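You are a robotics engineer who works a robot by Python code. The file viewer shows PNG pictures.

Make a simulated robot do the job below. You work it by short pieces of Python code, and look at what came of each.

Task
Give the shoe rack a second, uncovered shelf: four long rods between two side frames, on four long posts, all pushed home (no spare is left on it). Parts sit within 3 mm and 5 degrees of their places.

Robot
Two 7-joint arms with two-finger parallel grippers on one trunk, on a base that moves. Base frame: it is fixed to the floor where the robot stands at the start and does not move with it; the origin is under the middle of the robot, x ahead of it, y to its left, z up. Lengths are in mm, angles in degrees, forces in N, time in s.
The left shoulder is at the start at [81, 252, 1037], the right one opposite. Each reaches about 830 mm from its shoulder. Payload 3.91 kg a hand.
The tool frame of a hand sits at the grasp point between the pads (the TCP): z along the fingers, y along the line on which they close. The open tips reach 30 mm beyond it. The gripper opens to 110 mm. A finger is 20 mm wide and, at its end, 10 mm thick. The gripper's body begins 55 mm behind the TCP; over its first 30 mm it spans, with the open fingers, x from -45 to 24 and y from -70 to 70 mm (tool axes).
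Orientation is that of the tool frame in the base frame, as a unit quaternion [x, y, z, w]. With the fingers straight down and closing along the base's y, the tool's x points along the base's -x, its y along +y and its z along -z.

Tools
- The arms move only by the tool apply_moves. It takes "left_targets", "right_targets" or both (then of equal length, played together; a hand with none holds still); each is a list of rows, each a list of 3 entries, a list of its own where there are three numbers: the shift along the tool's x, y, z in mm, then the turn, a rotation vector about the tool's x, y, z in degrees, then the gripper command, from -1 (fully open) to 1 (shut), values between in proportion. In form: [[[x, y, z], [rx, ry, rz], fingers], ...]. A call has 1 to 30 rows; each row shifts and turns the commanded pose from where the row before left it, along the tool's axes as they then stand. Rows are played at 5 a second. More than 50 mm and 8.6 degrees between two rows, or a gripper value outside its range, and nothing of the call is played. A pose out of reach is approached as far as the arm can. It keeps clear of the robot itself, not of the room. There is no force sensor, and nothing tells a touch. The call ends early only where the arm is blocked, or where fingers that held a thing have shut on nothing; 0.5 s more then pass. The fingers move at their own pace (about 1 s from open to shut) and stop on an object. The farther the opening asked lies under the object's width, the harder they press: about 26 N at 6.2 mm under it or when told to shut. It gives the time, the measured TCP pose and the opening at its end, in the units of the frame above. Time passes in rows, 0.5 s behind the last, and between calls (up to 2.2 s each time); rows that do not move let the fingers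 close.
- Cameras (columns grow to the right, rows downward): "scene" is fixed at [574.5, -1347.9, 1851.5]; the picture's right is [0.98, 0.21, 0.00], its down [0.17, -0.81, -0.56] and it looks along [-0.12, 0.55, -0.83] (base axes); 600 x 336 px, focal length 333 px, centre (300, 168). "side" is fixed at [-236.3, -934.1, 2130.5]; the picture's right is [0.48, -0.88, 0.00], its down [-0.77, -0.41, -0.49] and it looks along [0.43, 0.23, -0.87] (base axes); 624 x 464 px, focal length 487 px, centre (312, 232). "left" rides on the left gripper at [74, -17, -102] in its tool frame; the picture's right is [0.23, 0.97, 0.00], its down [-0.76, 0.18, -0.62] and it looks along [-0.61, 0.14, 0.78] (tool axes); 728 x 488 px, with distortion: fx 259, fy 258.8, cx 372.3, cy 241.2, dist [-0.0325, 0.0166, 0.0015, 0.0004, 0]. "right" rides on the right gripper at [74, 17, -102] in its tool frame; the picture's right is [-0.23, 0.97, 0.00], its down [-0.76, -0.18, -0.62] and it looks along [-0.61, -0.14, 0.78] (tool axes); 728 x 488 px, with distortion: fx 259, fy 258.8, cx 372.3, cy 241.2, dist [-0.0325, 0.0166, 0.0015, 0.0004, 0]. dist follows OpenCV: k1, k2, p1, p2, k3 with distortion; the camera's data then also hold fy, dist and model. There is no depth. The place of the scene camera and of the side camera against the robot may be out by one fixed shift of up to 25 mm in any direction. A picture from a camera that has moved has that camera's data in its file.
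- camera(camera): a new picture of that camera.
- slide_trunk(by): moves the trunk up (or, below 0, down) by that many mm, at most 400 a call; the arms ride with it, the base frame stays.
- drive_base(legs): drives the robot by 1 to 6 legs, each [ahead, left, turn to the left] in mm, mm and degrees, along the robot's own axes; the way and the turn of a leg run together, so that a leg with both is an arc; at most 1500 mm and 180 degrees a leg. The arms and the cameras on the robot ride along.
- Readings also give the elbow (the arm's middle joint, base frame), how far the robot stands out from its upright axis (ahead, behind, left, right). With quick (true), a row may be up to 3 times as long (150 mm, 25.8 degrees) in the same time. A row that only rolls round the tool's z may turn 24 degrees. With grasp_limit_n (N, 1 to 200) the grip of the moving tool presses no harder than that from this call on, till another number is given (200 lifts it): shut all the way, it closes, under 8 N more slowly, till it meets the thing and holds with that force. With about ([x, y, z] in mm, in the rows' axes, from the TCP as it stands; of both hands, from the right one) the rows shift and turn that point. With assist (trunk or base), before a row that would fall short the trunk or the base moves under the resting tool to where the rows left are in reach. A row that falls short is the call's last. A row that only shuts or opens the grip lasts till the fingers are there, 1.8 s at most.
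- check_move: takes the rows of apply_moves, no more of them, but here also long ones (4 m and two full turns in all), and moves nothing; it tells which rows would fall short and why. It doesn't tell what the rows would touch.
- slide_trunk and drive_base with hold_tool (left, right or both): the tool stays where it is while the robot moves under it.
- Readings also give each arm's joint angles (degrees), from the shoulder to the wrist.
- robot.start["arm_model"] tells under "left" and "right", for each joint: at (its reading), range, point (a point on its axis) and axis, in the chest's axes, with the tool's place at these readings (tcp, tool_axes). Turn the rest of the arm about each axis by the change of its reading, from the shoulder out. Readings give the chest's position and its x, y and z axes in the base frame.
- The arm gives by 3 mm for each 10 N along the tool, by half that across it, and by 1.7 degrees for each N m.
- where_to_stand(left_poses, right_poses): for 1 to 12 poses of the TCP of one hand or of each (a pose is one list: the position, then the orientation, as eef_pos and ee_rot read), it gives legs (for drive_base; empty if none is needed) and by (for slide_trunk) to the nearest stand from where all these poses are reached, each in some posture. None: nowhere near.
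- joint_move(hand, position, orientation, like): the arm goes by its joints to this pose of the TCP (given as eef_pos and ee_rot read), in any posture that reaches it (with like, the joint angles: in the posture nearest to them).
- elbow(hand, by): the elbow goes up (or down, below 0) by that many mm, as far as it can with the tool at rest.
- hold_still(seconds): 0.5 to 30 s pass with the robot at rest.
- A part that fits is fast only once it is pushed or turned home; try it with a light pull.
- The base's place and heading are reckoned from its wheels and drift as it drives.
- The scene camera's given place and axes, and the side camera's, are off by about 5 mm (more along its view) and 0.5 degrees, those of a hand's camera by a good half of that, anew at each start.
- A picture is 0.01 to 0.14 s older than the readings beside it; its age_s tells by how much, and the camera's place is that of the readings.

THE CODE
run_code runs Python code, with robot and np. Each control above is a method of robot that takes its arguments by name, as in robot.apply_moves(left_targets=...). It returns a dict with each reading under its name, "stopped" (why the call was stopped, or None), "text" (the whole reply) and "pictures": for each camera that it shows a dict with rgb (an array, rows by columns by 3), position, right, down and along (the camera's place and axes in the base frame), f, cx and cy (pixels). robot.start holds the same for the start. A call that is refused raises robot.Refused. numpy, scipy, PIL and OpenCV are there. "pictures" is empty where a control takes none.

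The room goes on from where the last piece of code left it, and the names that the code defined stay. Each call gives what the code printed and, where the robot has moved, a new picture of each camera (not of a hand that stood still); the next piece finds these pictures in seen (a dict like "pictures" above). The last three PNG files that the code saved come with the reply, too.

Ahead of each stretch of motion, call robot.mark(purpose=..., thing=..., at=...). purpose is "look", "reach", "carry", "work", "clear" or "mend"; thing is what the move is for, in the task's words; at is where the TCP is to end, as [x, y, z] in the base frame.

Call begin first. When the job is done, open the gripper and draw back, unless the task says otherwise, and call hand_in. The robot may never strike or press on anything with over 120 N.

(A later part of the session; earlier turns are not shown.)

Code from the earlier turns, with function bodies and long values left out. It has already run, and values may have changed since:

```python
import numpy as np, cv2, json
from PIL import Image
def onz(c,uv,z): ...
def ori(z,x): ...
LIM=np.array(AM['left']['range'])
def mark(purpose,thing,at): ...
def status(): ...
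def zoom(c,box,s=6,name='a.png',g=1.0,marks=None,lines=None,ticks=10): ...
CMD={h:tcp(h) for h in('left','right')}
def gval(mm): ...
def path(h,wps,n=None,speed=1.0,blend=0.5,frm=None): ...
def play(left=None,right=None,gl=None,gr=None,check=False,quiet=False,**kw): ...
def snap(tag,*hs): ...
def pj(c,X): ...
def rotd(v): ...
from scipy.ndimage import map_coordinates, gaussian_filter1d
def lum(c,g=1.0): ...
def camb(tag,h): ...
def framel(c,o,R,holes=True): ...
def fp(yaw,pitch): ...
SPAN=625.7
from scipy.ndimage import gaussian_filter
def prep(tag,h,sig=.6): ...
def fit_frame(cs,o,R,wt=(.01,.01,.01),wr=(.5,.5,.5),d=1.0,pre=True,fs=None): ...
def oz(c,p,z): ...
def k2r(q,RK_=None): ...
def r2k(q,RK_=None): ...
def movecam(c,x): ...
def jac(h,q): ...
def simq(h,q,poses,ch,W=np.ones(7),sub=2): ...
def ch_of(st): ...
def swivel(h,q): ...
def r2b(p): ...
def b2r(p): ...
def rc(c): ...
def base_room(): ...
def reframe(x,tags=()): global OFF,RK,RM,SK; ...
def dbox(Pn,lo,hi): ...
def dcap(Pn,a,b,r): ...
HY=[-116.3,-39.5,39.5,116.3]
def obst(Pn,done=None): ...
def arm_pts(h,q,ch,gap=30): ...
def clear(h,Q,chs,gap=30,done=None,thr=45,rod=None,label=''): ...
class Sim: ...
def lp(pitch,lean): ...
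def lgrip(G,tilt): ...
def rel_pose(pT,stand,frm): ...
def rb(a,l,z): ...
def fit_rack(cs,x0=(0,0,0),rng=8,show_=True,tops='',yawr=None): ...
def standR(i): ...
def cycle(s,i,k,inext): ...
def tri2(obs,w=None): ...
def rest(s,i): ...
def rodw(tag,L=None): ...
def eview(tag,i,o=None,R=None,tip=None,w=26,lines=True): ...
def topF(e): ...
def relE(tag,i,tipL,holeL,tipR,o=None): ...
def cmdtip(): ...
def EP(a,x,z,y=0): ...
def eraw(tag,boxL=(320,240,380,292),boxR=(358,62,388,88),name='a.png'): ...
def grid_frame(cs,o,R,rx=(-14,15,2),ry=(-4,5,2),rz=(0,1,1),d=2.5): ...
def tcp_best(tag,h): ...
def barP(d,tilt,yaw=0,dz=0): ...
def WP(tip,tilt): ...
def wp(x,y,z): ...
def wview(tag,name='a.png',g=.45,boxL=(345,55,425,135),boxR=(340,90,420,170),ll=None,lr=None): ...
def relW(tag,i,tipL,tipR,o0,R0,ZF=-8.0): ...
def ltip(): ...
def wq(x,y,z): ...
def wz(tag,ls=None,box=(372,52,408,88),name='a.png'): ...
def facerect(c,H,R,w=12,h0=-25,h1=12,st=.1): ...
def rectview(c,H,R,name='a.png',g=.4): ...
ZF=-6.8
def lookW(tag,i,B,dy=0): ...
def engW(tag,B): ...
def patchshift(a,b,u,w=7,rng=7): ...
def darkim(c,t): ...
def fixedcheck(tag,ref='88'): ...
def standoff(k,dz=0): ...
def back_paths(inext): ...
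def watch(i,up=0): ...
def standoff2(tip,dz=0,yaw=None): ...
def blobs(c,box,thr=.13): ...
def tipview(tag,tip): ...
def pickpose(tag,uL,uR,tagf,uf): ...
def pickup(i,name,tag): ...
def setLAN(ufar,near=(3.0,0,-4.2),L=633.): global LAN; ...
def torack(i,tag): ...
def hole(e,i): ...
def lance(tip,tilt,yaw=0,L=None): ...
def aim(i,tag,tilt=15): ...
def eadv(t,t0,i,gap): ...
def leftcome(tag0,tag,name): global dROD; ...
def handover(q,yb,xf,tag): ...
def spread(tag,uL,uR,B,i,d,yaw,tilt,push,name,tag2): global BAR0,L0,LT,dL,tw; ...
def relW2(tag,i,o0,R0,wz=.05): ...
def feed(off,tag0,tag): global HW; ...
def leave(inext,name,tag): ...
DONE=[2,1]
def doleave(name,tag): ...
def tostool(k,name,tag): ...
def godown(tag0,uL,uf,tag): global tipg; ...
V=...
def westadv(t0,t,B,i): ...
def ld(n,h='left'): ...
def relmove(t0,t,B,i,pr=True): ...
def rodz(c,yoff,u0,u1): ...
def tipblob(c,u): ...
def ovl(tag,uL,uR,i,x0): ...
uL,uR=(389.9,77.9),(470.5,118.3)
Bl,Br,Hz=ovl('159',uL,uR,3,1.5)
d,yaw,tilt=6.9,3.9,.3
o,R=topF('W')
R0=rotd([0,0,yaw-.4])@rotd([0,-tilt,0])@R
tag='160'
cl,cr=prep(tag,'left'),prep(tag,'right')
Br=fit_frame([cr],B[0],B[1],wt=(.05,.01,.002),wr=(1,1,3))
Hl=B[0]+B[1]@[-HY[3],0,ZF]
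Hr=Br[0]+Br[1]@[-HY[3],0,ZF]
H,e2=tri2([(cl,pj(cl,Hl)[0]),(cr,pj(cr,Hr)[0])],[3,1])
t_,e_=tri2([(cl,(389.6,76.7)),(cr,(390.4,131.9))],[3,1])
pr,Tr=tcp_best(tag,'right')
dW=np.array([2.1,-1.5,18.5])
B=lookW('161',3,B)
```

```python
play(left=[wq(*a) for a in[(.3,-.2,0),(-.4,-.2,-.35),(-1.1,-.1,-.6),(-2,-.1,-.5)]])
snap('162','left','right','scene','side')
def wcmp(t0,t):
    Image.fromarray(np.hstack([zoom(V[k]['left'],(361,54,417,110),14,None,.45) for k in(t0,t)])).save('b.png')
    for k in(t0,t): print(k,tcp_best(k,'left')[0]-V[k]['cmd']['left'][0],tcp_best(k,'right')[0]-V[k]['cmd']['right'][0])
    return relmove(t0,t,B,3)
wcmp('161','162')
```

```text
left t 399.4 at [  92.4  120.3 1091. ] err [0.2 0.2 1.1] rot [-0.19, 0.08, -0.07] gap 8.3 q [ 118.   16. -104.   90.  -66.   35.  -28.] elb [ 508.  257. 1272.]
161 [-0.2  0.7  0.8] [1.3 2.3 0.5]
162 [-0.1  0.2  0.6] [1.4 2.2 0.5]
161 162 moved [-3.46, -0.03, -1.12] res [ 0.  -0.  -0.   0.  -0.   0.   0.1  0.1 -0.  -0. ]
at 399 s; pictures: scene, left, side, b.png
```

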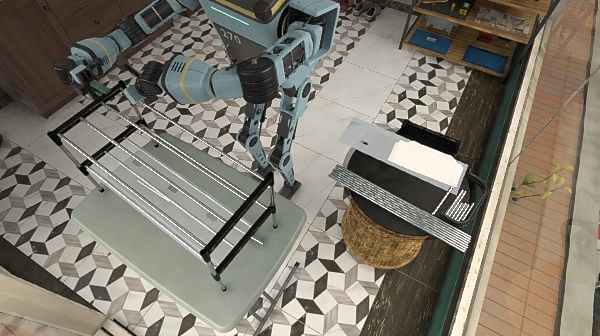

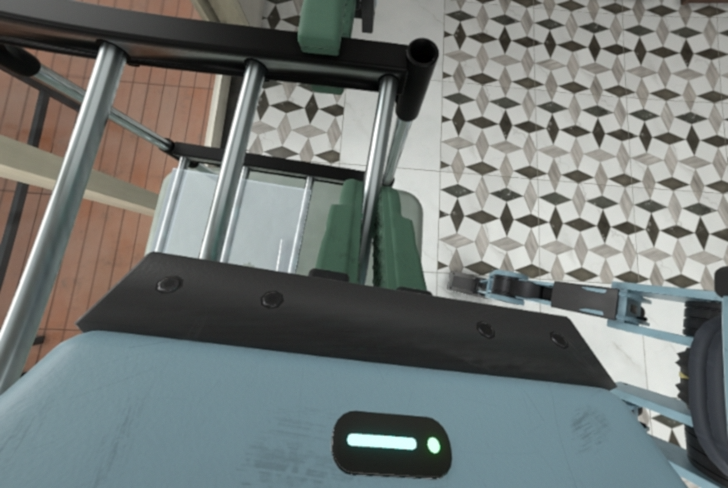

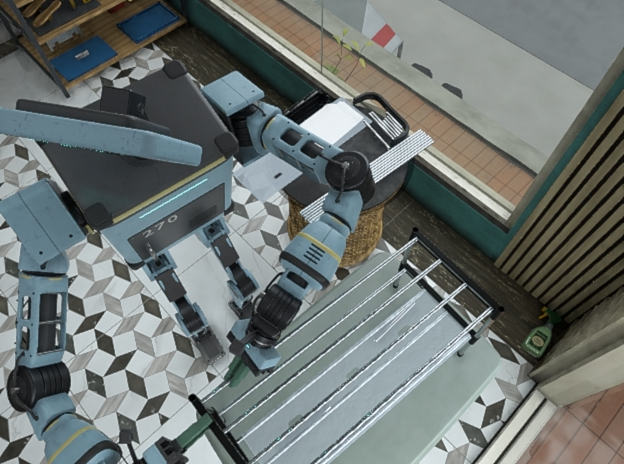

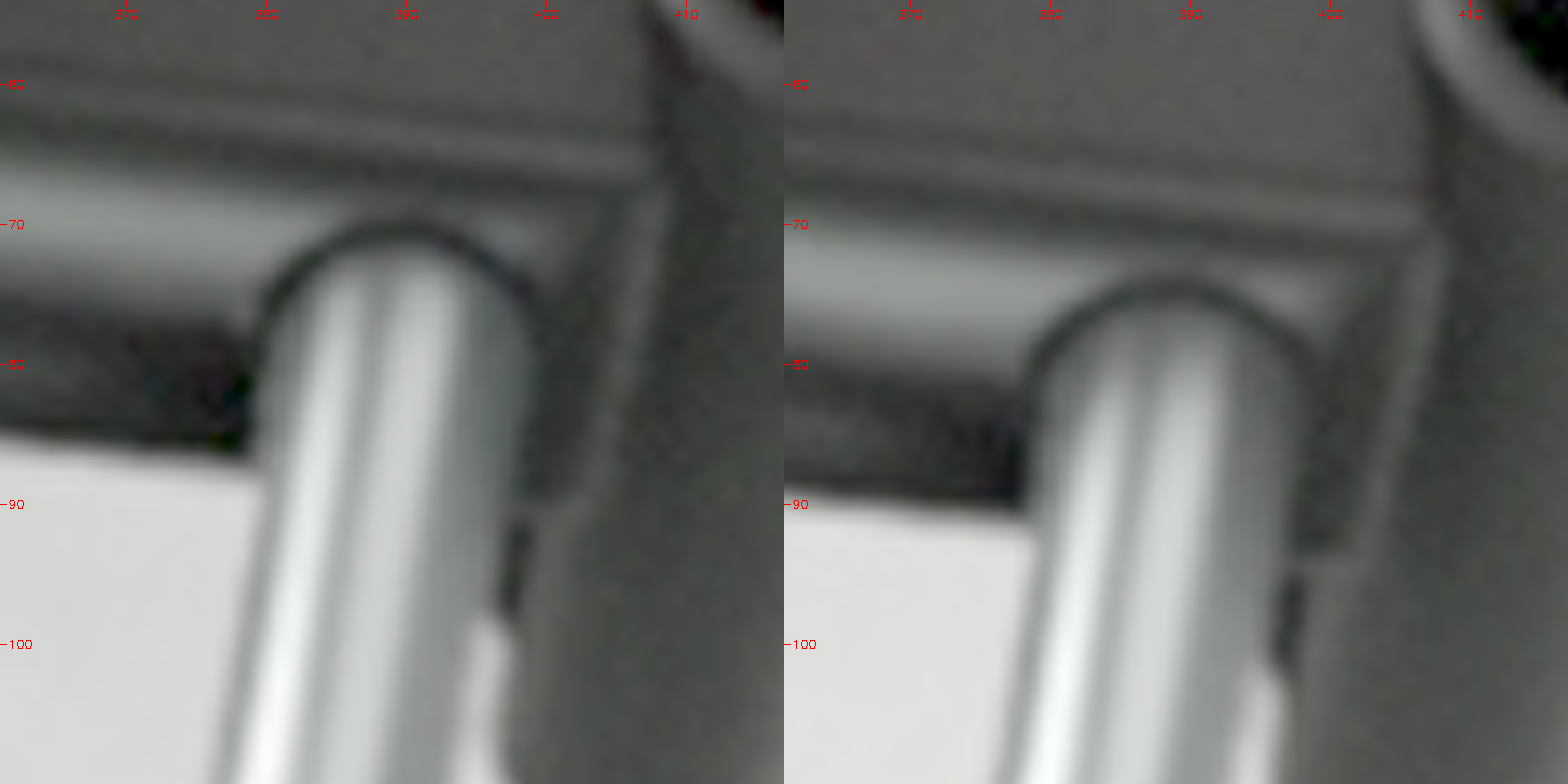

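```python
play(left=[wq(*a) for a in[(-2.4,-.1,-.4),(-2.8,-.2,-.3),(-3,-.3,-.2)]],right=[barP(6.3,.3,3.6,.8),barP(5.2,.2,3,.8),barP(4,.15,2.3,.8)])
snap('163','left','right','scene','side');wcmp('162','163');fixedcheck('162');fixedcheck('163')
```

```text
left t 400.5 at [  91.1  121.1 1090.9] err [-0.1  1.2  0.7] rot [-0.19, 0.08, -0.07] gap 8.3 q [ 118.   16. -104.   90.  -66.   35.  -28.] elb [ 508.  257. 1272.]
right t 400.5 at [ -28.6   78.2 1077.4] err [-2.4  1.1  0.7] rot [0.05, 0.4, 0.14] gap 21.2 q [ 66.  39. -38.  70. 142. -80.   8.] elb [-257.  377. 1053.]
162 [-0.1  0.2  0.6] [1.4 2.2 0.5]
163 [ 0.4 -1.1  2.6] [-0.9  0.1  1.5]
162 163 moved [-3.99, -0.21, -0.47] res [-0.5 -0.2 -0.4  0.   0.1  1.1  0.1  1.3  0.1  1.3]
scene topNW(-8.5,2.0) topSW(6.2,2.1) topNE(1.0,5.4) topSE(9.7,3.5) lowNW(-0.7,0.2) lowSW(0.7,-0.0) lowNE(0.4,-0.1) lowSE(1.8,0.8) footNW(0.2,0.1) footSW(0.1,-0.0) footNE(-0.2,-0.2) footSE(-0.1,-0.2)
side topNW(-7.0,2.1) topNE(4.0,5.2) topSE(9.6,3.4) lowNW(-7.0,22.2) lowNE(0.4,0.3) lowSE(1.4,-0.2) footNW(-0.7,-7.0) footNE(-0.1,-0.1) footSE(-0.1,-0.1)
scene topNW(-5.0,1.0) topSW(3.8,1.3) topNE(1.1,3.9) topSE(7.6,2.6) lowNW(-1.1,0.5) lowSW(-0.2,-0.1) lowNE(0.0,-0.4) lowSE(0.6,0.4) footNW(-0.2,-0.1) footSW(0.0,-0.0) footNE(-0.2,-0.3) footSE(-0.1,-0.1)
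side topNW(-3.9,1.7) topNE(2.7,3.7) topSE(8.0,2.4) lowNW(-3.1,19.1) lowNE(0.1,0.1) lowSE(0.3,-0.8) footNW(-0.9,-5.8) footNE(-0.0,-0.0) footSE(-0.0,-0.1)
at 400 s; pictures: scene, side, b.png
```

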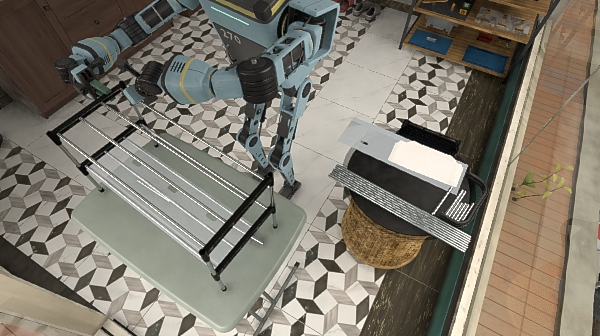

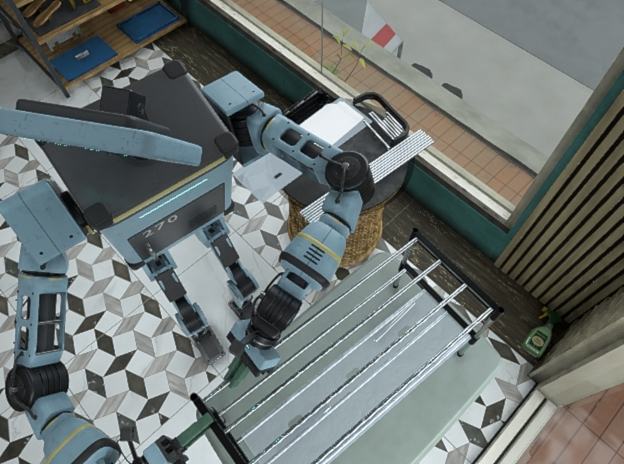

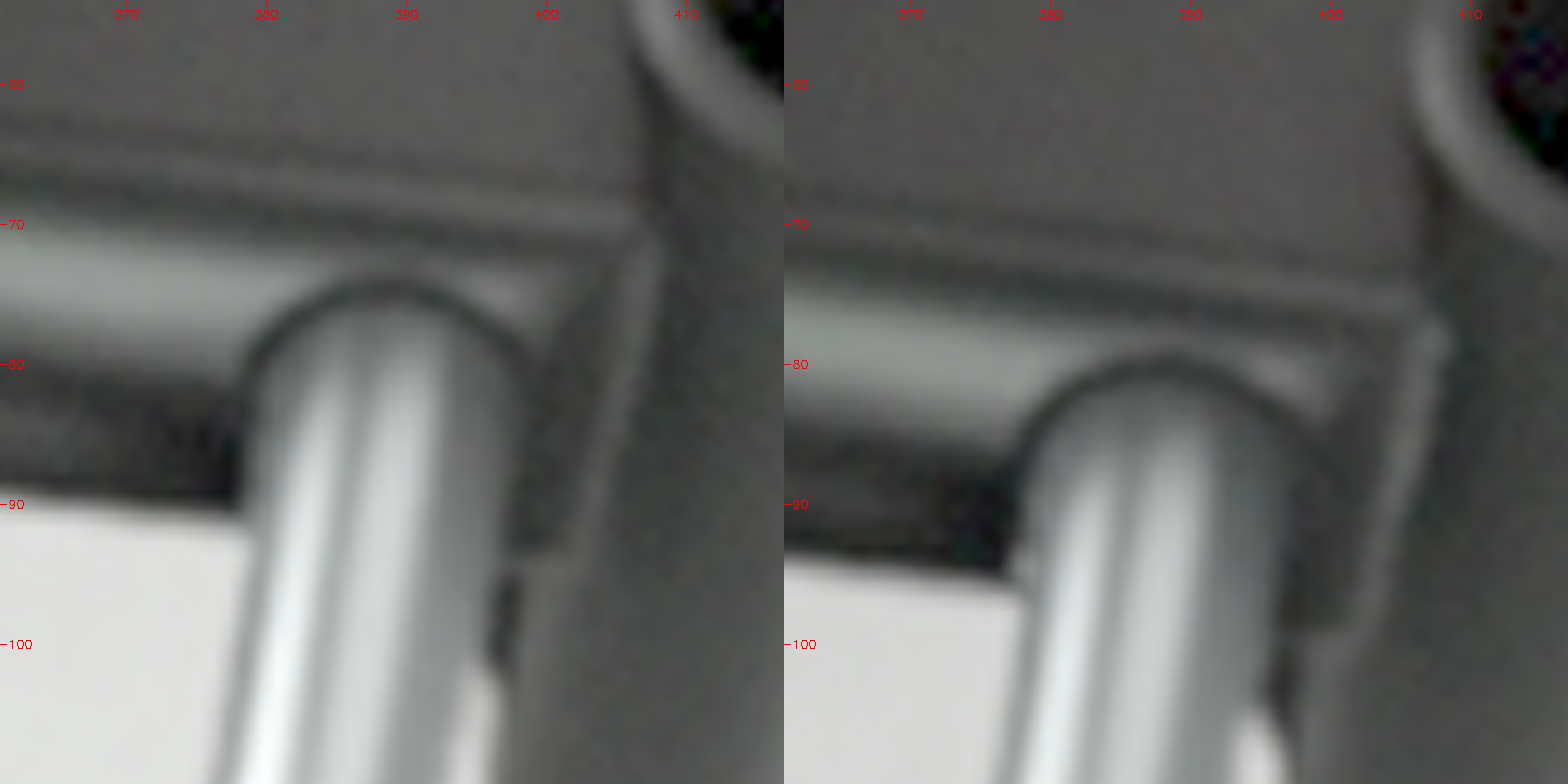

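```python
def sh(P_,d): return (P_[0]+np.array(d,float),P_[1])
play(left=[wq(*a) for a in[(-3,-.5,-.2),(-3,-.8,-.2),(-3,-1,-.2)]],right=[sh(barP(3.2,.1,1.8,.7),[0,-.2,0]),sh(barP(2.1,0,1.1,.5),[0,-.4,0]),sh(barP(1.2,0,.45,.3),[0,-.6,0])])
snap('164','left','right','scene','side');wcmp('163','164');fixedcheck('164');status()
print([j['range'] for j in robot.start['arm_model']['left']['joints']] if 'joints' in robot.start['arm_model']['left'] else robot.start['arm_model']['left'].keys())
```

```text
left t 401.5 at [  91.1  120.7 1090.5] err [-0.1  1.5  0.3] rot [-0.15, 0.09, 0.03] gap 8.3 q [ 118.   16. -104.   90.  -66.   35.  -28.] elb [ 503.  256. 1275.]
right t 401.5 at [ -22.8   77.8 1075.6] err [ 0.6  0.6 -0.7] rot [0.04, 0.07, -0.2] gap 21.2 q [ 64.  40. -37.  72. 141. -77.   8.] elb [-264.  382. 1054.]
163 [ 0.4 -1.1  2.6] [-0.9  0.1  1.5]
164 [ 0.4 -0.8  2.3] [ 0.7  0.9 -0.4]
163 164 moved [-6.46, 0.85, -0.22] res [-0.8 -0.5 -0.5  0.3  0.2  1.5  0.   1.9  0.3  1.6]
scene topNW(2.8,-24.2) topSW(1.4,0.2) topNE(2.1,4.7) topSE(5.8,3.2) lowNW(0.1,0.5) lowSW(0.5,0.0) lowNE(0.9,-0.1) lowSE(1.2,0.3) footNW(0.2,0.2) footSW(0.0,-0.1) footNE(-0.2,-0.3) footSE(-0.1,-0.1)
side topNW(2.4,0.6) topNE(4.4,5.3) topSE(6.0,3.5) lowNW(2.7,16.3) lowNE(0.8,0.1) lowSE(0.9,-0.6) footNW(1.0,14.9) footNE(-0.0,-0.1) footSE(-0.0,-0.1)
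t 401.5 base [194.3 618.  -91.4] trunk [-471.0, 43.0] out [594.0, 280.0, 385.0, 529.0]
left [  91.1  120.7 1090.5] z [-0.71, -0.088, -0.698] x [-0.704, 0.088, 0.705] gap 8.3 q [ 118.   16. -104.   90.  -66.   35.  -28.] elb [ 503.  256. 1275.]
right [ -22.8   77.8 1075.6] z [1.0, 0.004, -0.001] x [-0.004, 1.0, 0.001] gap 21.2 q [ 64.  40. -37.  72. 141. -77.   8.] elb [-264.  382. 1054.]
dict_keys(['at', 'range', 'point', 'axis', 'slides', 'tcp', 'tool_axes'])
at 401 s; pictures: scene, right, side, b.png
```

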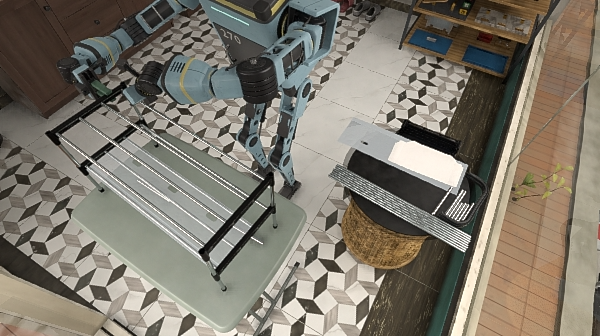

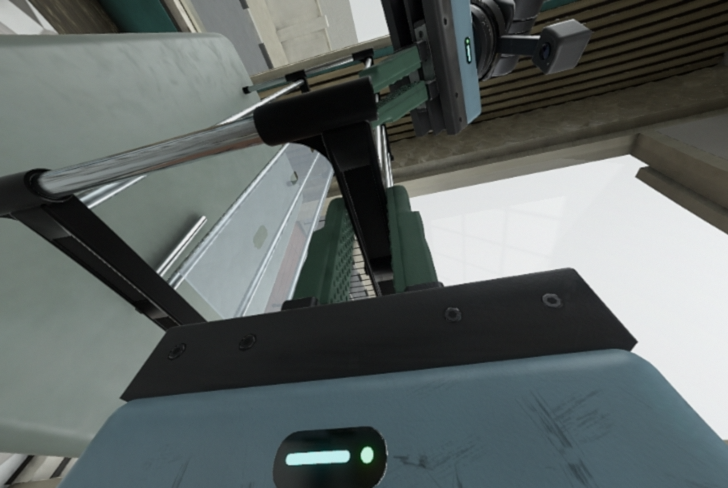

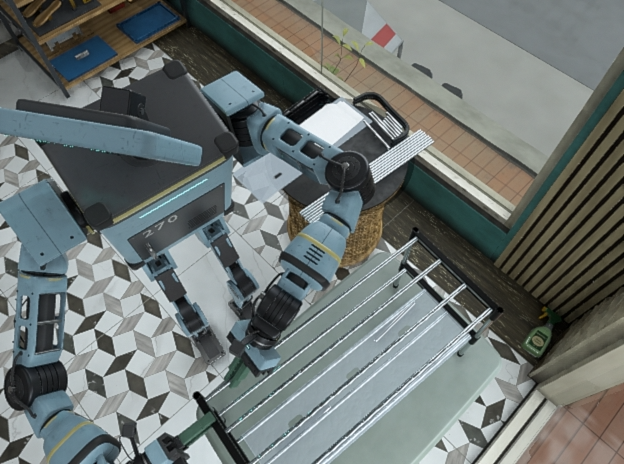

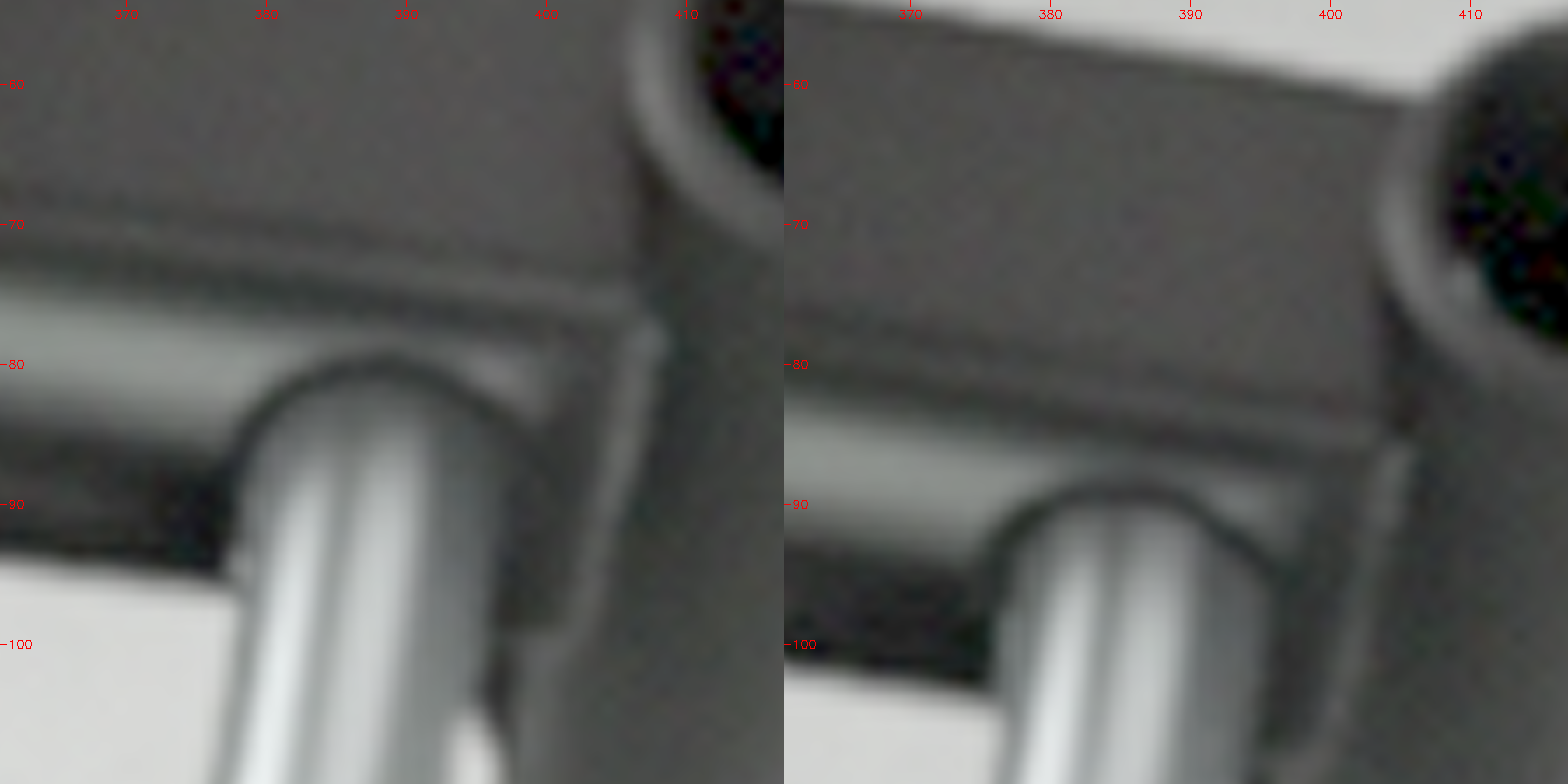

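```python
if 3 not in DONE: DONE.append(3)
print(LIM.T)
pl,Tl=CMD['left'];pr,Tr=CMD['right']
for sgn in(1,-1):
  for lean in(0,15,30):
    TE=rotd([-lean,0,0])@ori(np.array([0,0,-1.]),np.array([0,sgn,0.]));G=np.array([SPAN+5,4,1076.]);pe=G-TE[:,2]*17
    s=Sim();s.move('left',[(pl+[25,5,55],Tl),(pe+[0,0,62],TE),(pe+[0,0,40],TE),(pe,TE)],'%d %d'%(sgn,lean),gap=46,speed=.7)
s=Sim();s.move('right',[(pr+[0,-78,0],Tr)],'slide',gap=38)
```

```text
[[ -66.  -23. -147.    2. -164. -115. -172.]
 [ 170.  147.  147.  144.  164.  115.  172.]]
1 0 left 23 q [119, 42, -102, 49, -81, 93, -172] sw 91 lim [(7, -2)] min|q6| 36 dq 9 {'rod2:finger': (20, 21), 'rod3:finger': (15, 0), 'rod3:scam': (30, 0), 'E:finger': (5, 21), 'rod1:finger': (28, 21)}
1 15 left 24 q [121, 54, -103, 71, -86, 77, -162] sw 89 lim [(7, 8)] min|q6| 36 dq 8 {'rod2:finger': (20, 23), 'rod3:finger': (15, 0), 'rod3:scam': (30, 0), 'E:finger': (5, 22), 'rod1:finger': (25, 22)}
1 30 left 25 q [124, 63, -108, 87, -95, 61, -153] sw 90 lim [] min|q6| 36 dq 7 {'rod2:finger': (15, 24), 'rod3:finger': (15, 0), 'rod3:scam': (30, 0), 'E:finger': (5, 23), 'rod1:finger': (23, 24), 'E:cam': (31, 24)}
-1 0 left 24 q [130, 38, -131, 49, -60, 83, 4] sw 115 lim [] min|q6| 36 dq 9 {'rod2:finger': (20, 22), 'rod3:finger': (15, 0), 'rod3:scam': (30, 0), 'E:finger': (5, 22), 'rod1:finger': (28, 22)}
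-1 15 left 23 q [137, 49, -132, 71, -69, 66, 15] sw 109 lim [] min|q6| 36 dq 6 {'rod2:finger': (20, 22), 'rod3:finger': (15, 0), 'rod3:scam': (30, 0), 'E:finger': (5, 21), 'rod1:finger': (25, 21)}
-1 30 left 22 q [142, 58, -134, 87, -85, 50, 27] sw 105 lim [] min|q6| 36 dq 6 {'rod2:finger': (15, 21), 'rod3:finger': (15, 0), 'rod3:scam': (30, 0), 'E:finger': (5, 20), 'rod1:finger': (23, 21), 'E:scam': (29, 21)}
slide right 3 q [81, 25, -42, 35, 137, -91, 0] sw 45 lim [] min|q6| 80 dq 17 {'W:finger': (6, 1), 'rod2:finger': (15, 1), 'rod3:finger': (44, 0), 'rod1:finger': (28, 2)}
at 401 s; pictures: none, as the robot has not moved
```

```python
TE=rotd([-15,0,0])@ori(np.array([0,0,-1.]),np.array([0,-1.,0.]));G=np.array([SPAN+4.5,4,1076.]);pe=G-TE[:,2]*18
L_=[(pl,Tl)]*2+path('left',[(pl+[25,5,55],Tl),(pe+[0,0,62],TE),(pe+[0,0,38],TE)],speed=.75)
bar=np.array([pr[0],0,1076.]);Tb=fp(0,0)
R_=[(pr,Tr)]*9+path('right',[(bar,Tb)],n=9);R_+=[R_[-1]]*(len(L_)-len(R_))
t=play(left=L_,right=R_,check=True)
```

```text
every row is in reach
at 401 s; pictures: scene, side
```

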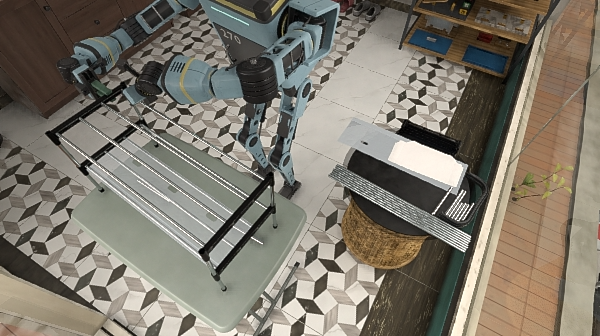

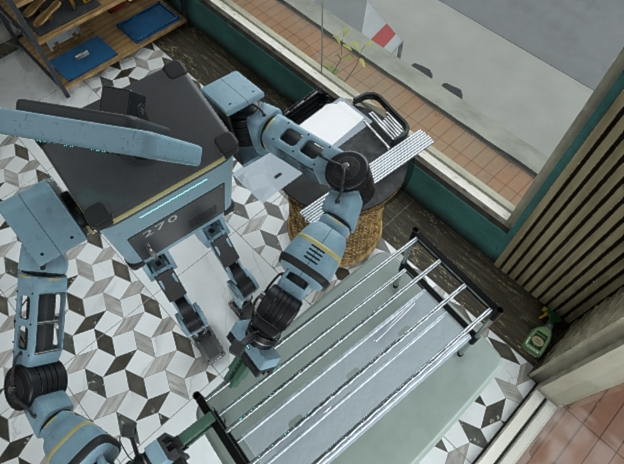

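```python
mark('reach','both side frames, by the middles of their bars',pe)
play(left=L_,right=R_,gl=[gval(30)]*6+[gval(46)]*(len(L_)-6),gr=[1]*6+[gval(40)]*(len(R_)-6))
snap('165','left','right','scene','side');fixedcheck('165');status()
cl=prep('165','left');o,R=topF('E');BE=fit_frame([cl],grid_frame([cl],o+[4,3,0],R),R,wt=(.002,.002,.02),wr=(.3,.3,3));print('E',BE[0],np.round(BE[2][3:],2))
cr=prep('165','right');o,R=topF('W');BW=fit_frame([cr],o+[1.5,0,0],R,wt=(.05,.05,.002),wr=(.5,.5,3));print('W',BW[0],np.round(BW[2][3:],2),tcp_best('165','right')[0],tcp_best('165','left')[0]-CMD['left'][0])
zoom(cl,(150,0,620,290),3,'a.png',.6,lines=framel(cl,BE[0],BE[1]),ticks=20)
```

```text
left t 406.6 at [ 630.7   10.2 1130.9] err [ 0.5  1.5 -0.5] rot [0.36, 0.07, 0.09] gap 46.4 q [ 137.   50. -124.   70.  -73.   73.   16.] elb [ 680.  362. 1317.]
right t 406.6 at [ -23.6    1.8 1076.4] err [-0.2  1.8  0.4] rot [0.08, 0.14, -0.15] gap 40.6 q [ 79.  27. -42.  39. 138. -89.   0.] elb [-194.  309. 1095.]
scene topNW(-1.1,2.0) topSW(-2.1,-0.3) topNE(-16.7,18.9) topSE(2.7,0.4) lowNW(-0.6,0.1) lowSW(-0.4,-0.1) lowNE(0.4,-0.2) lowSE(0.4,-0.2) footNW(0.3,0.2) footSW(0.1,0.0) footNE(-0.2,-0.3) footSE(-0.1,-0.1)
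side topNW(-0.4,-0.0) topNE(1.3,1.0) topSE(2.5,0.0) lowNW(-0.4,0.6) lowNE(0.4,0.1) lowSE(0.0,-1.3) footNW(-0.5,3.4) footNE(-0.1,-0.1) footSE(0.0,-0.1)
t 406.6 base [194.3 618.  -91.4] trunk [-471.0, 43.0] out [669.0, 280.0, 566.0, 466.0]
left [ 630.7   10.2 1130.9] z [-0.001, -0.253, -0.968] x [0.002, -0.968, 0.253] gap 46.4 q [ 137.   50. -124.   70.  -73.   73.   16.] elb [ 680.  362. 1317.]
right [ -23.6    1.8 1076.4] z [1.0, -0.003, -0.002] x [0.003, 1.0, 0.001] gap 40.6 q [ 79.  27. -42.  39. 138. -89.   0.] elb [-194.  309. 1095.]
E [ 624.9    6.  1073.2] [0.3 0.4 0. ]
W [  -0.1    0.2 1077.2] [ 0.2  0.1 -0.1] [ -22.6    1.7 1078.9] [ 0.9  1.8 -0.5]
at 407 s; pictures: scene, right, left, side, a.png
```

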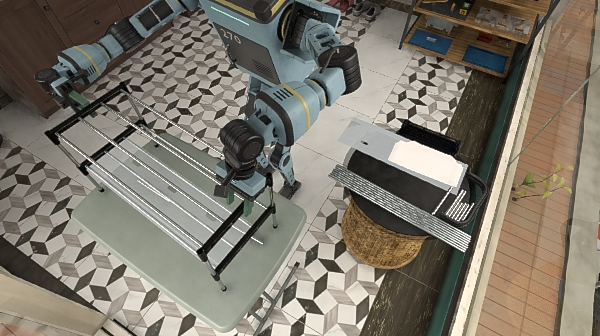

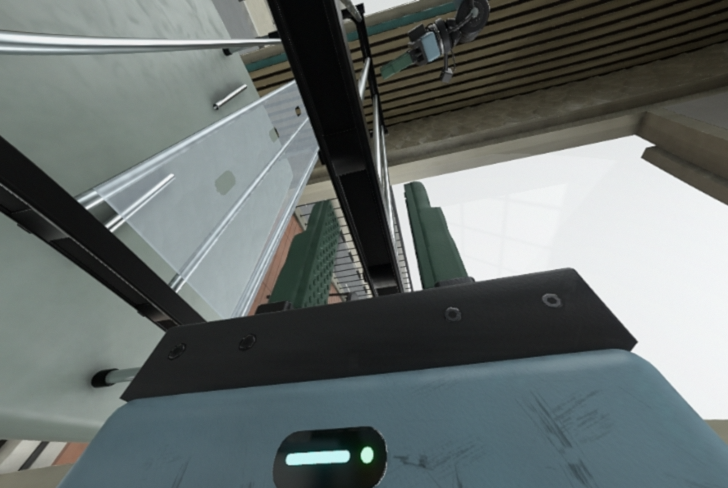

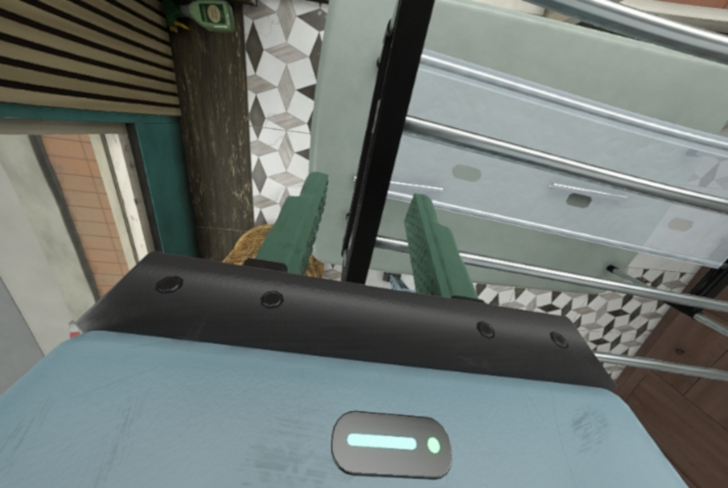

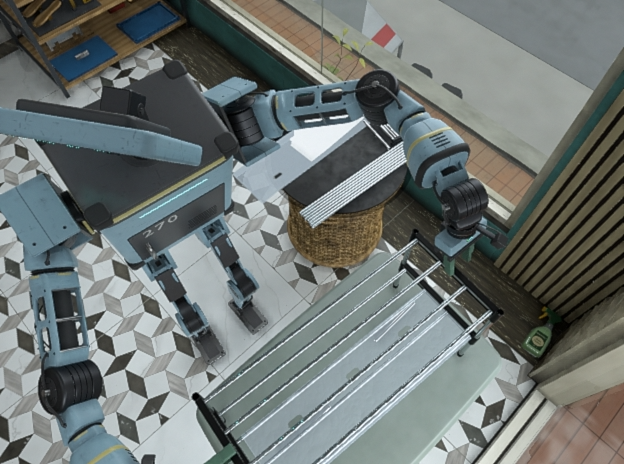

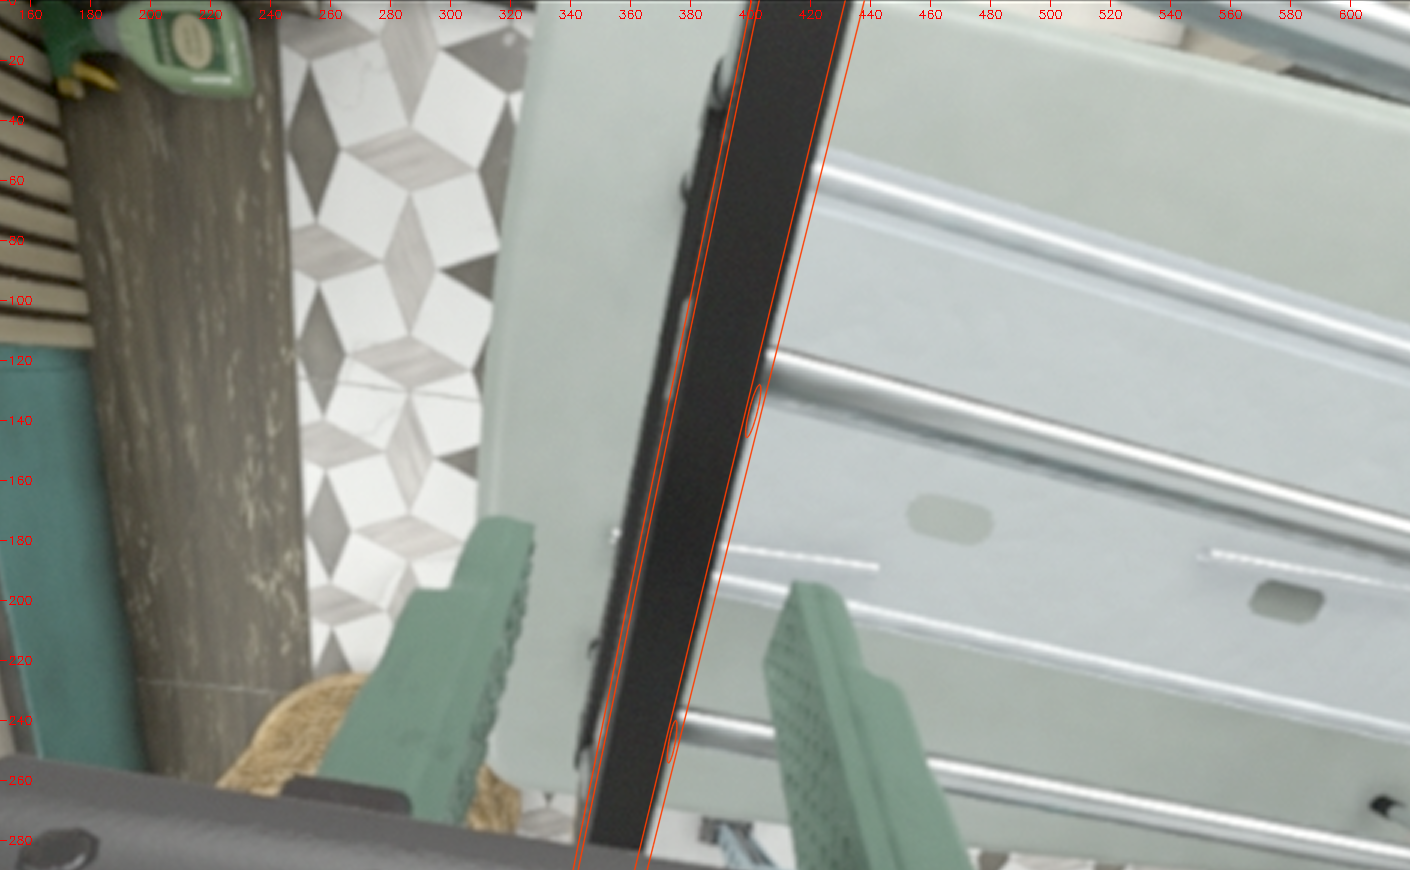

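```python
im=gaussian_filter(lum(cl),.5)
for v in(10,90,160,215,275):
    u0=398-(398-345)*v/283;u1=433-(433-365)*v/285;out=[]
    for ue,sg in((u0,-1),(u1,1)):
        us=np.arange(ue-5,ue+5,.05);pr_=map_coordinates(im,[np.full(len(us),v-.5),us-.5],order=3);u=us[(sg*np.gradient(pr_)).argmax()];out.append(onz(cl,(u,v),1086.5))
    print(v,out[0],out[1],(out[0][0]+out[1][0])/2)
print(onz(cl,(410,124.5),1076),onz(cl,(380,243.5),1076),cl['position'])
```

```text
10 [ 636.4  -89.1 1086.5] [ 619.3  -93.3 1086.5] 627.8419378424728
90 [ 634.7  -54.1 1086.5] [ 619.2  -57.7 1086.5] 626.9289807889185
160 [ 632.9  -16.8 1086.5] [ 618.8  -20.  1086.5] 625.8849215245884
215 [ 632.8   18.2 1086.5] [ 618.6   15.3 1086.5] 625.6891561189493
275 [ 636.3   64.9 1086.5] [ 618.2   61.5 1086.5] 627.2401357079234
[ 613.7  -41.2 1076. ] [ 613.   40. 1076.] [ 645.9  -33.8 1245.7]
at 407 s; pictures: none, as the robot has not moved
```

```python
G=np.array([625.0,-1.5,1076.]);pe=G-TE[:,2]*18;pr,Tr=CMD['right']
L_=path('left',[(pe+[0,0,24],TE),(pe,TE)],n=5);R_=path('right',[(pr+[-1,-1,-2.7],Tr)],n=5)
play(left=L_,right=R_,gl=[gval(46)]*2+[gval(36)]*3,gr=gval(34),quiet=True)
play(left=[CMD['left']],right=[CMD['right']],gl=1,gr=1)
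snap('166','left','right','scene','side');fixedcheck('166');fixedcheck('166','165')
```

```text
left t 408.8 at [ 626.1    4.3 1091.8] err [ 1.1  1.2 -1.6] rot [0.26, 0.13, 0.09] gap 16.1 q [ 133.   50. -124.   70.  -74.   69.   17.] elb [ 679.  357. 1303.]
right t 408.8 at [ -25.    -0.9 1075.2] err [-0.6  0.1  1.9] rot [0.05, -0.22, -0.15] gap 21.3 q [ 80.  26. -42.  37. 138. -90.  -0.] elb [-189.  307. 1098.]
scene topNW(-1.6,1.9) topSW(-3.2,-0.5) topNE(-1.3,2.0) topSE(1.6,0.5) lowNW(-0.8,0.0) lowSW(-0.5,-0.1) lowNE(0.3,-0.1) lowSE(0.3,-0.1) footNW(0.3,0.2) footSW(0.2,-0.1) footNE(-0.2,-0.3) footSE(-0.1,-0.1)
side topNW(-1.2,-0.4) topNE(0.5,1.8) topSE(1.5,0.1) lowNW(-0.9,0.5) lowNE(0.1,-0.1) lowSE(-0.1,-1.1) footNW(-1.1,-5.1) footNE(-0.1,-0.1) footSE(0.0,-0.1)
scene topNW(-0.5,-0.2) topSW(-1.1,-0.2) topNE(-1.8,0.6) topSE(-1.2,-0.2) lowNW(-0.2,0.0) lowSW(0.1,-0.1) lowNE(-0.2,-0.0) lowSE(-0.2,-0.0) footNW(0.0,-0.1) footSW(0.1,-0.1) footNE(0.0,-0.0) footSE(-0.0,-0.0)
side topNW(-0.8,-0.4) topNE(-0.3,0.5) topSE(-1.0,0.1) lowNW(-0.5,-0.1) lowNE(-0.4,-0.3) lowSE(-0.3,0.2) footNW(-0.5,-0.7) footNE(0.0,-0.0) footSE(0.0,-0.0)
at 409 s; pictures: scene, right, left, side
```

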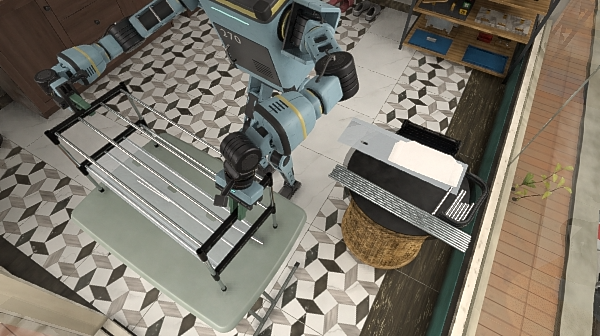

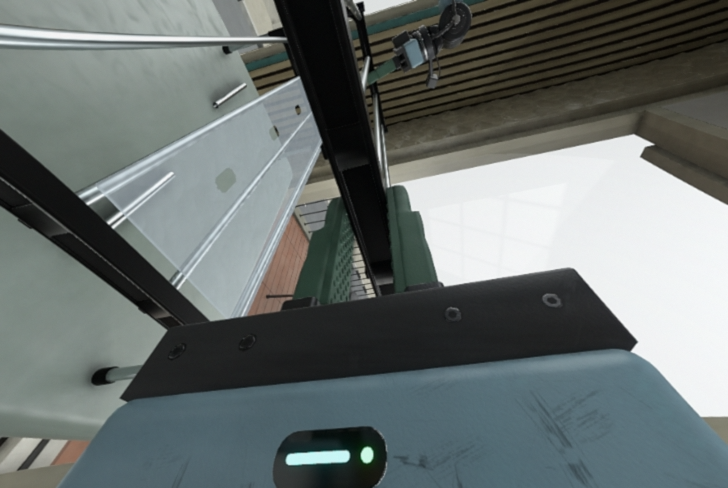

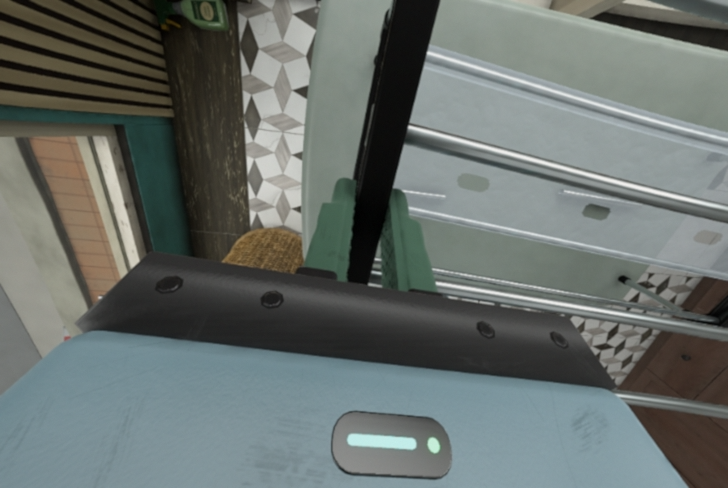

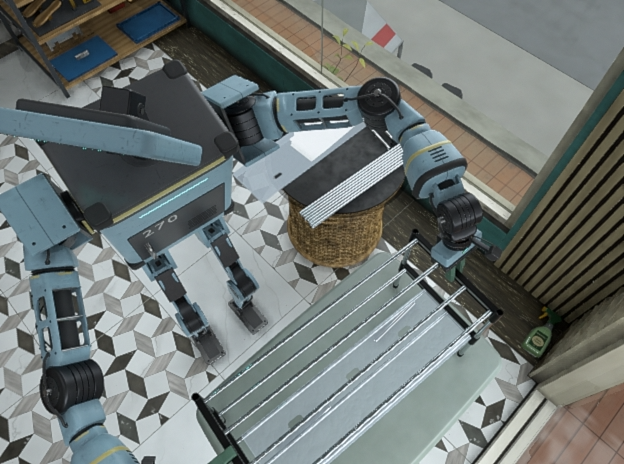

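```python
LQ,RQ=CMD['left'],CMD['right']
mark('work','four long rods home between the two side frames',LQ[0]+[-5,0,0])
play(left=[sh(LQ,[-x,0,0]) for x in(.5,1.1,1.6,2)],right=[sh(RQ,[x,0,0]) for x in(1.2,2.4,3.6,4.5)])
snap('167','left','right','scene','side');fixedcheck('167');fixedcheck('167','165')
```

```text
left t 410.1 at [ 623.6    5.4 1092.2] err [ 0.6  2.3 -1.2] rot [0.29, -0.07, -0.24] gap 16.0 q [ 133.   50. -124.   70.  -74.   69.   17.] elb [ 679.  357. 1303.]
right t 410.1 at [ -21.6   -0.2 1074.8] err [-1.7  0.8  1.5] rot [-0.11, -0.03, -0.04] gap 21.1 q [ 80.  26. -42.  38. 138. -90.  -0.] elb [-192.  307. 1098.]
scene topNW(-0.5,2.8) topSW(-0.6,1.0) topNE(-1.5,2.1) topSE(-0.2,0.5) lowNW(-0.1,0.7) lowSW(-0.0,0.2) lowNE(0.8,0.1) lowSE(0.7,-0.0) footNW(0.3,0.2) footSW(0.1,-0.1) footNE(-0.2,-0.3) footSE(-0.2,-0.1)
side topNW(0.6,0.8) topNE(0.3,1.7) topSE(-0.1,0.4) lowNW(0.4,-1.3) lowNE(0.8,-0.0) lowSE(0.4,-1.2) footNW(0.5,1.2) footNE(-0.1,-0.1) footSE(-0.0,-0.1)
scene topNW(0.9,0.9) topSW(1.5,1.3) topNE(-1.9,0.8) topSE(-3.0,0.1) lowNW(0.4,0.7) lowSW(0.5,0.2) lowNE(0.4,0.4) lowSE(0.3,0.1) footNW(-0.1,-0.1) footSW(0.0,-0.1) footNE(0.0,-0.0) footSE(-0.0,-0.0)
side topNW(1.0,0.9) topNE(-0.6,0.6) topSE(-2.6,0.1) lowNW(0.8,-1.7) lowNE(0.2,-0.1) lowSE(0.4,0.2) footNW(1.1,-0.8) footNE(0.0,0.1) footSE(-0.0,-0.1)
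at 410 s; pictures: scene, side
```

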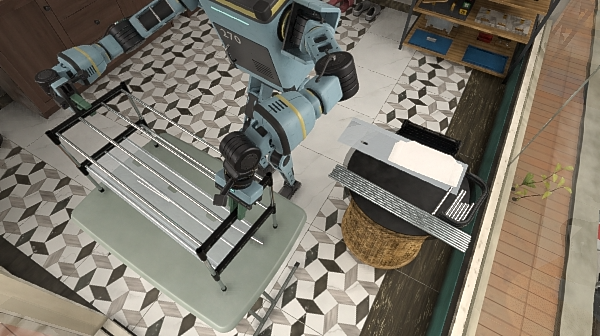

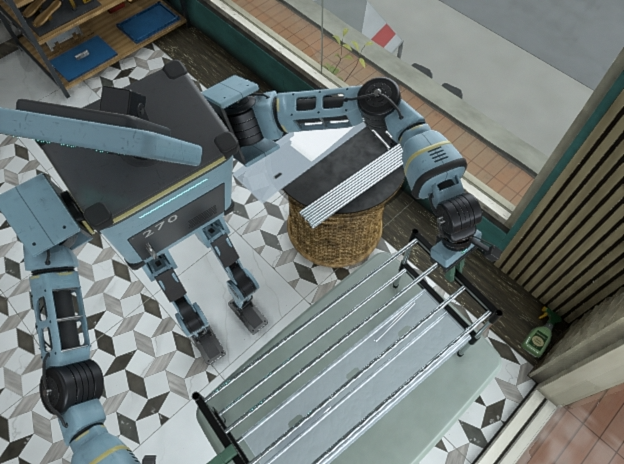

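```python
play(left=[sh(LQ,[-x,0,-z]) for x,z in((3.5,.8),(5,1.6),(6.5,2.4),(8,3))],right=[sh(RQ,[x,0,-z]) for x,z in((6,.3),(7.5,.6),(9,.9),(10.5,1.2))])
snap('168','left','right','scene','side');fixedcheck('168');fixedcheck('168','167')
for h in('left','right'): print(h,tcp_best('168',h)[0]-tcp_best('167',h)[0])
```

```text
left t 411.2 at [ 624.     5.  1091.9] err [7.  1.9 1.5] rot [0.1, -0.6, -0.08] gap 16.1 q [ 133.   49. -124.   70.  -75.   69.   17.] elb [ 676.  353. 1302.]
right t 411.2 at [ -21.3    0.2 1074.6] err [-7.4  1.2  2.5] rot [-0.2, -0.17, -0.26] gap 21.2 q [ 79.  26. -41.  38. 138. -90.   0.] elb [-191.  311. 1092.]
scene topNW(-0.2,3.2) topSW(-0.1,1.1) topNE(-1.4,2.4) topSE(-0.1,0.9) lowNW(0.4,0.7) lowSW(0.5,0.2) lowNE(1.0,-0.2) lowSE(1.1,-0.2) footNW(0.3,0.4) footSW(0.2,0.0) footNE(-0.2,-0.3) footSE(-0.1,-0.1)
side topNW(0.9,1.2) topNE(0.2,2.0) topSE(-0.3,1.1) lowNW(0.8,0.5) lowNE(0.9,0.1) lowSE(0.8,-1.2) footNW(1.0,15.8) footNE(-0.1,-0.1) footSE(-0.0,-0.1)
scene topNW(0.3,0.3) topSW(0.4,0.2) topNE(-0.0,0.4) topSE(0.1,0.4) lowNW(0.4,0.0) lowSW(0.4,0.1) lowNE(0.2,-0.3) lowSE(0.5,-0.2) footNW(-0.0,0.1) footSW(0.0,0.1) footNE(-0.0,-0.0) footSE(0.0,-0.0)
side topNW(0.3,0.3) topNE(-0.1,0.3) topSE(-0.1,0.8) lowNW(0.4,0.7) lowNE(0.1,0.1) lowSE(0.4,0.1) footNW(0.4,0.6) footNE(-0.0,-0.0) footSE(-0.0,0.0)
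left [0.1 0.1 0.1]
right [-1.3  0.1 -1.6]
at 411 s; pictures: scene, side
```

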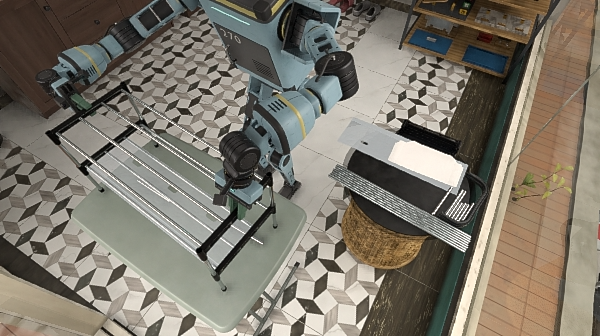

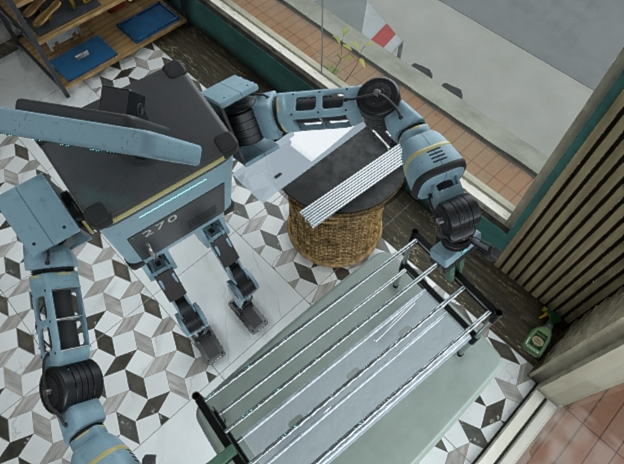

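```python
play(left=[sh(LQ,[-x,0,-z]) for x,z in((6,2),(3.5,.8),(1.2,0),(.3,0),(-.6,0))],right=[sh(RQ,[x,0,-z]) for x,z in((8,.6),(5.3,0),(2.7,-.8),(1.8,-1),(.9,-1))])
snap('169','left','right','scene','side');fixedcheck('169');fixedcheck('169','167')
```

```text
left t 412.4 at [ 624.5    4.3 1093.4] err [-1.1  1.2  0. ] rot [-0.12, -0.05, 0.01] gap 16.0 q [ 133.   50. -124.   70.  -74.   69.   17.] elb [ 681.  354. 1300.]
right t 412.4 at [ -22.7   -1.3 1074.6] err [ 0.8 -0.3  0.3] rot [-0.04, -0.07, -0.11] gap 21.1 q [ 80.  26. -41.  38. 138. -90.  -0.] elb [-190.  307. 1096.]
scene topNW(-1.0,2.0) topSW(-1.1,-0.3) topNE(-0.8,1.7) topSE(0.2,0.0) lowNW(-0.1,-0.4) lowSW(-0.2,-0.1) lowNE(0.5,0.0) lowSE(0.6,-0.0) footNW(0.3,0.2) footSW(0.1,-0.1) footNE(-0.2,-0.3) footSE(-0.2,-0.1)
side topNW(-0.1,0.0) topNE(1.9,1.1) topSE(1.3,-0.2) lowNW(-0.2,0.4) lowNE(0.5,-0.1) lowSE(0.1,-1.3) footNW(-0.2,-0.3) footNE(-0.1,-0.1) footSE(-0.0,-0.1)
scene topNW(-0.8,-1.0) topSW(-0.4,-1.3) topNE(0.8,-0.4) topSE(0.4,-0.4) lowNW(-0.3,-0.9) lowSW(-0.3,-0.3) lowNE(-0.3,-0.1) lowSE(-0.1,-0.0) footNW(0.1,-0.1) footSW(0.0,-0.0) footNE(-0.0,-0.0) footSE(-0.0,-0.0)
side topNW(-0.8,-0.8) topNE(1.5,-0.6) topSE(1.5,-0.5) lowNW(-0.7,0.9) lowNE(-0.2,-0.0) lowSE(-0.2,-0.2) footNW(-0.7,3.4) footNE(0.0,-0.0) footSE(-0.0,0.0)
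at 412 s; pictures: scene, side
```

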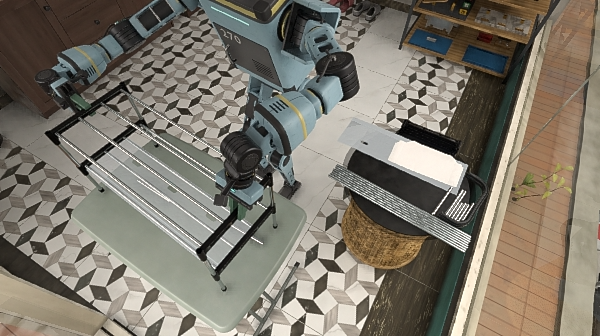

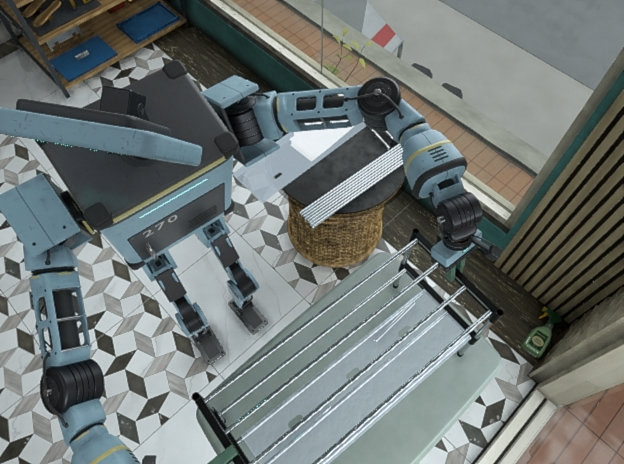

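```python
play(left=[sh(LQ,[x,0,0]) for x in(1.4,2.1)],right=[sh(RQ,[x,0,1]) for x in(.1,-.6)])
snap('170','left','right','scene','side');fixedcheck('170','169');fixedcheck('170','167')
```

```text
left t 413.1 at [ 627.2    3.9 1094.9] err [0.1 0.7 1.5] rot [0.04, -0.02, 0.01] gap 16.0 q [ 132.   50. -124.   70.  -74.   69.   16.] elb [ 681.  354. 1300.]
right t 413.1 at [ -24.7    0.6 1075.5] err [0.3 1.6 1.2] rot [-0.04, -0.07, -0.11] gap 21.1 q [ 80.  26. -41.  38. 138. -90.  -0.] elb [-190.  307. 1096.]
scene topNW(-0.8,0.2) topSW(-0.6,0.4) topNE(1.5,0.1) topSE(1.7,-0.5) lowNW(-0.3,0.2) lowSW(-0.3,0.1) lowNE(-0.3,-0.3) lowSE(-0.2,-0.2) footNW(-0.1,0.0) footSW(0.0,0.1) footNE(0.0,-0.0) footSE(0.0,-0.0)
side topNW(-1.2,0.2) topNE(2.6,-0.0) topSE(1.7,-0.7) lowNW(-0.7,-0.2) lowNE(-0.3,0.2) lowSE(-0.2,-0.2) footNW(-0.2,-0.4) footNE(0.0,-0.0) footSE(0.0,-0.0)
scene topNW(-1.6,-0.9) topSW(-1.2,-0.9) topNE(2.5,-0.4) topSE(2.1,-1.0) lowNW(-0.7,-0.7) lowSW(-0.5,-0.3) lowNE(-0.6,-0.5) lowSE(-0.4,-0.2) footNW(0.1,-0.1) footSW(0.0,0.0) footNE(-0.0,-0.0) footSE(0.0,-0.0)
side topNW(-2.0,-0.7) topNE(4.0,-0.6) topSE(3.0,-1.2) lowNW(-1.4,2.0) lowNE(-0.6,0.2) lowSE(-0.5,-0.5) footNW(-0.8,12.4) footNE(0.0,-0.0) footSE(0.0,0.0)
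at 413 s; pictures: scene, side
```

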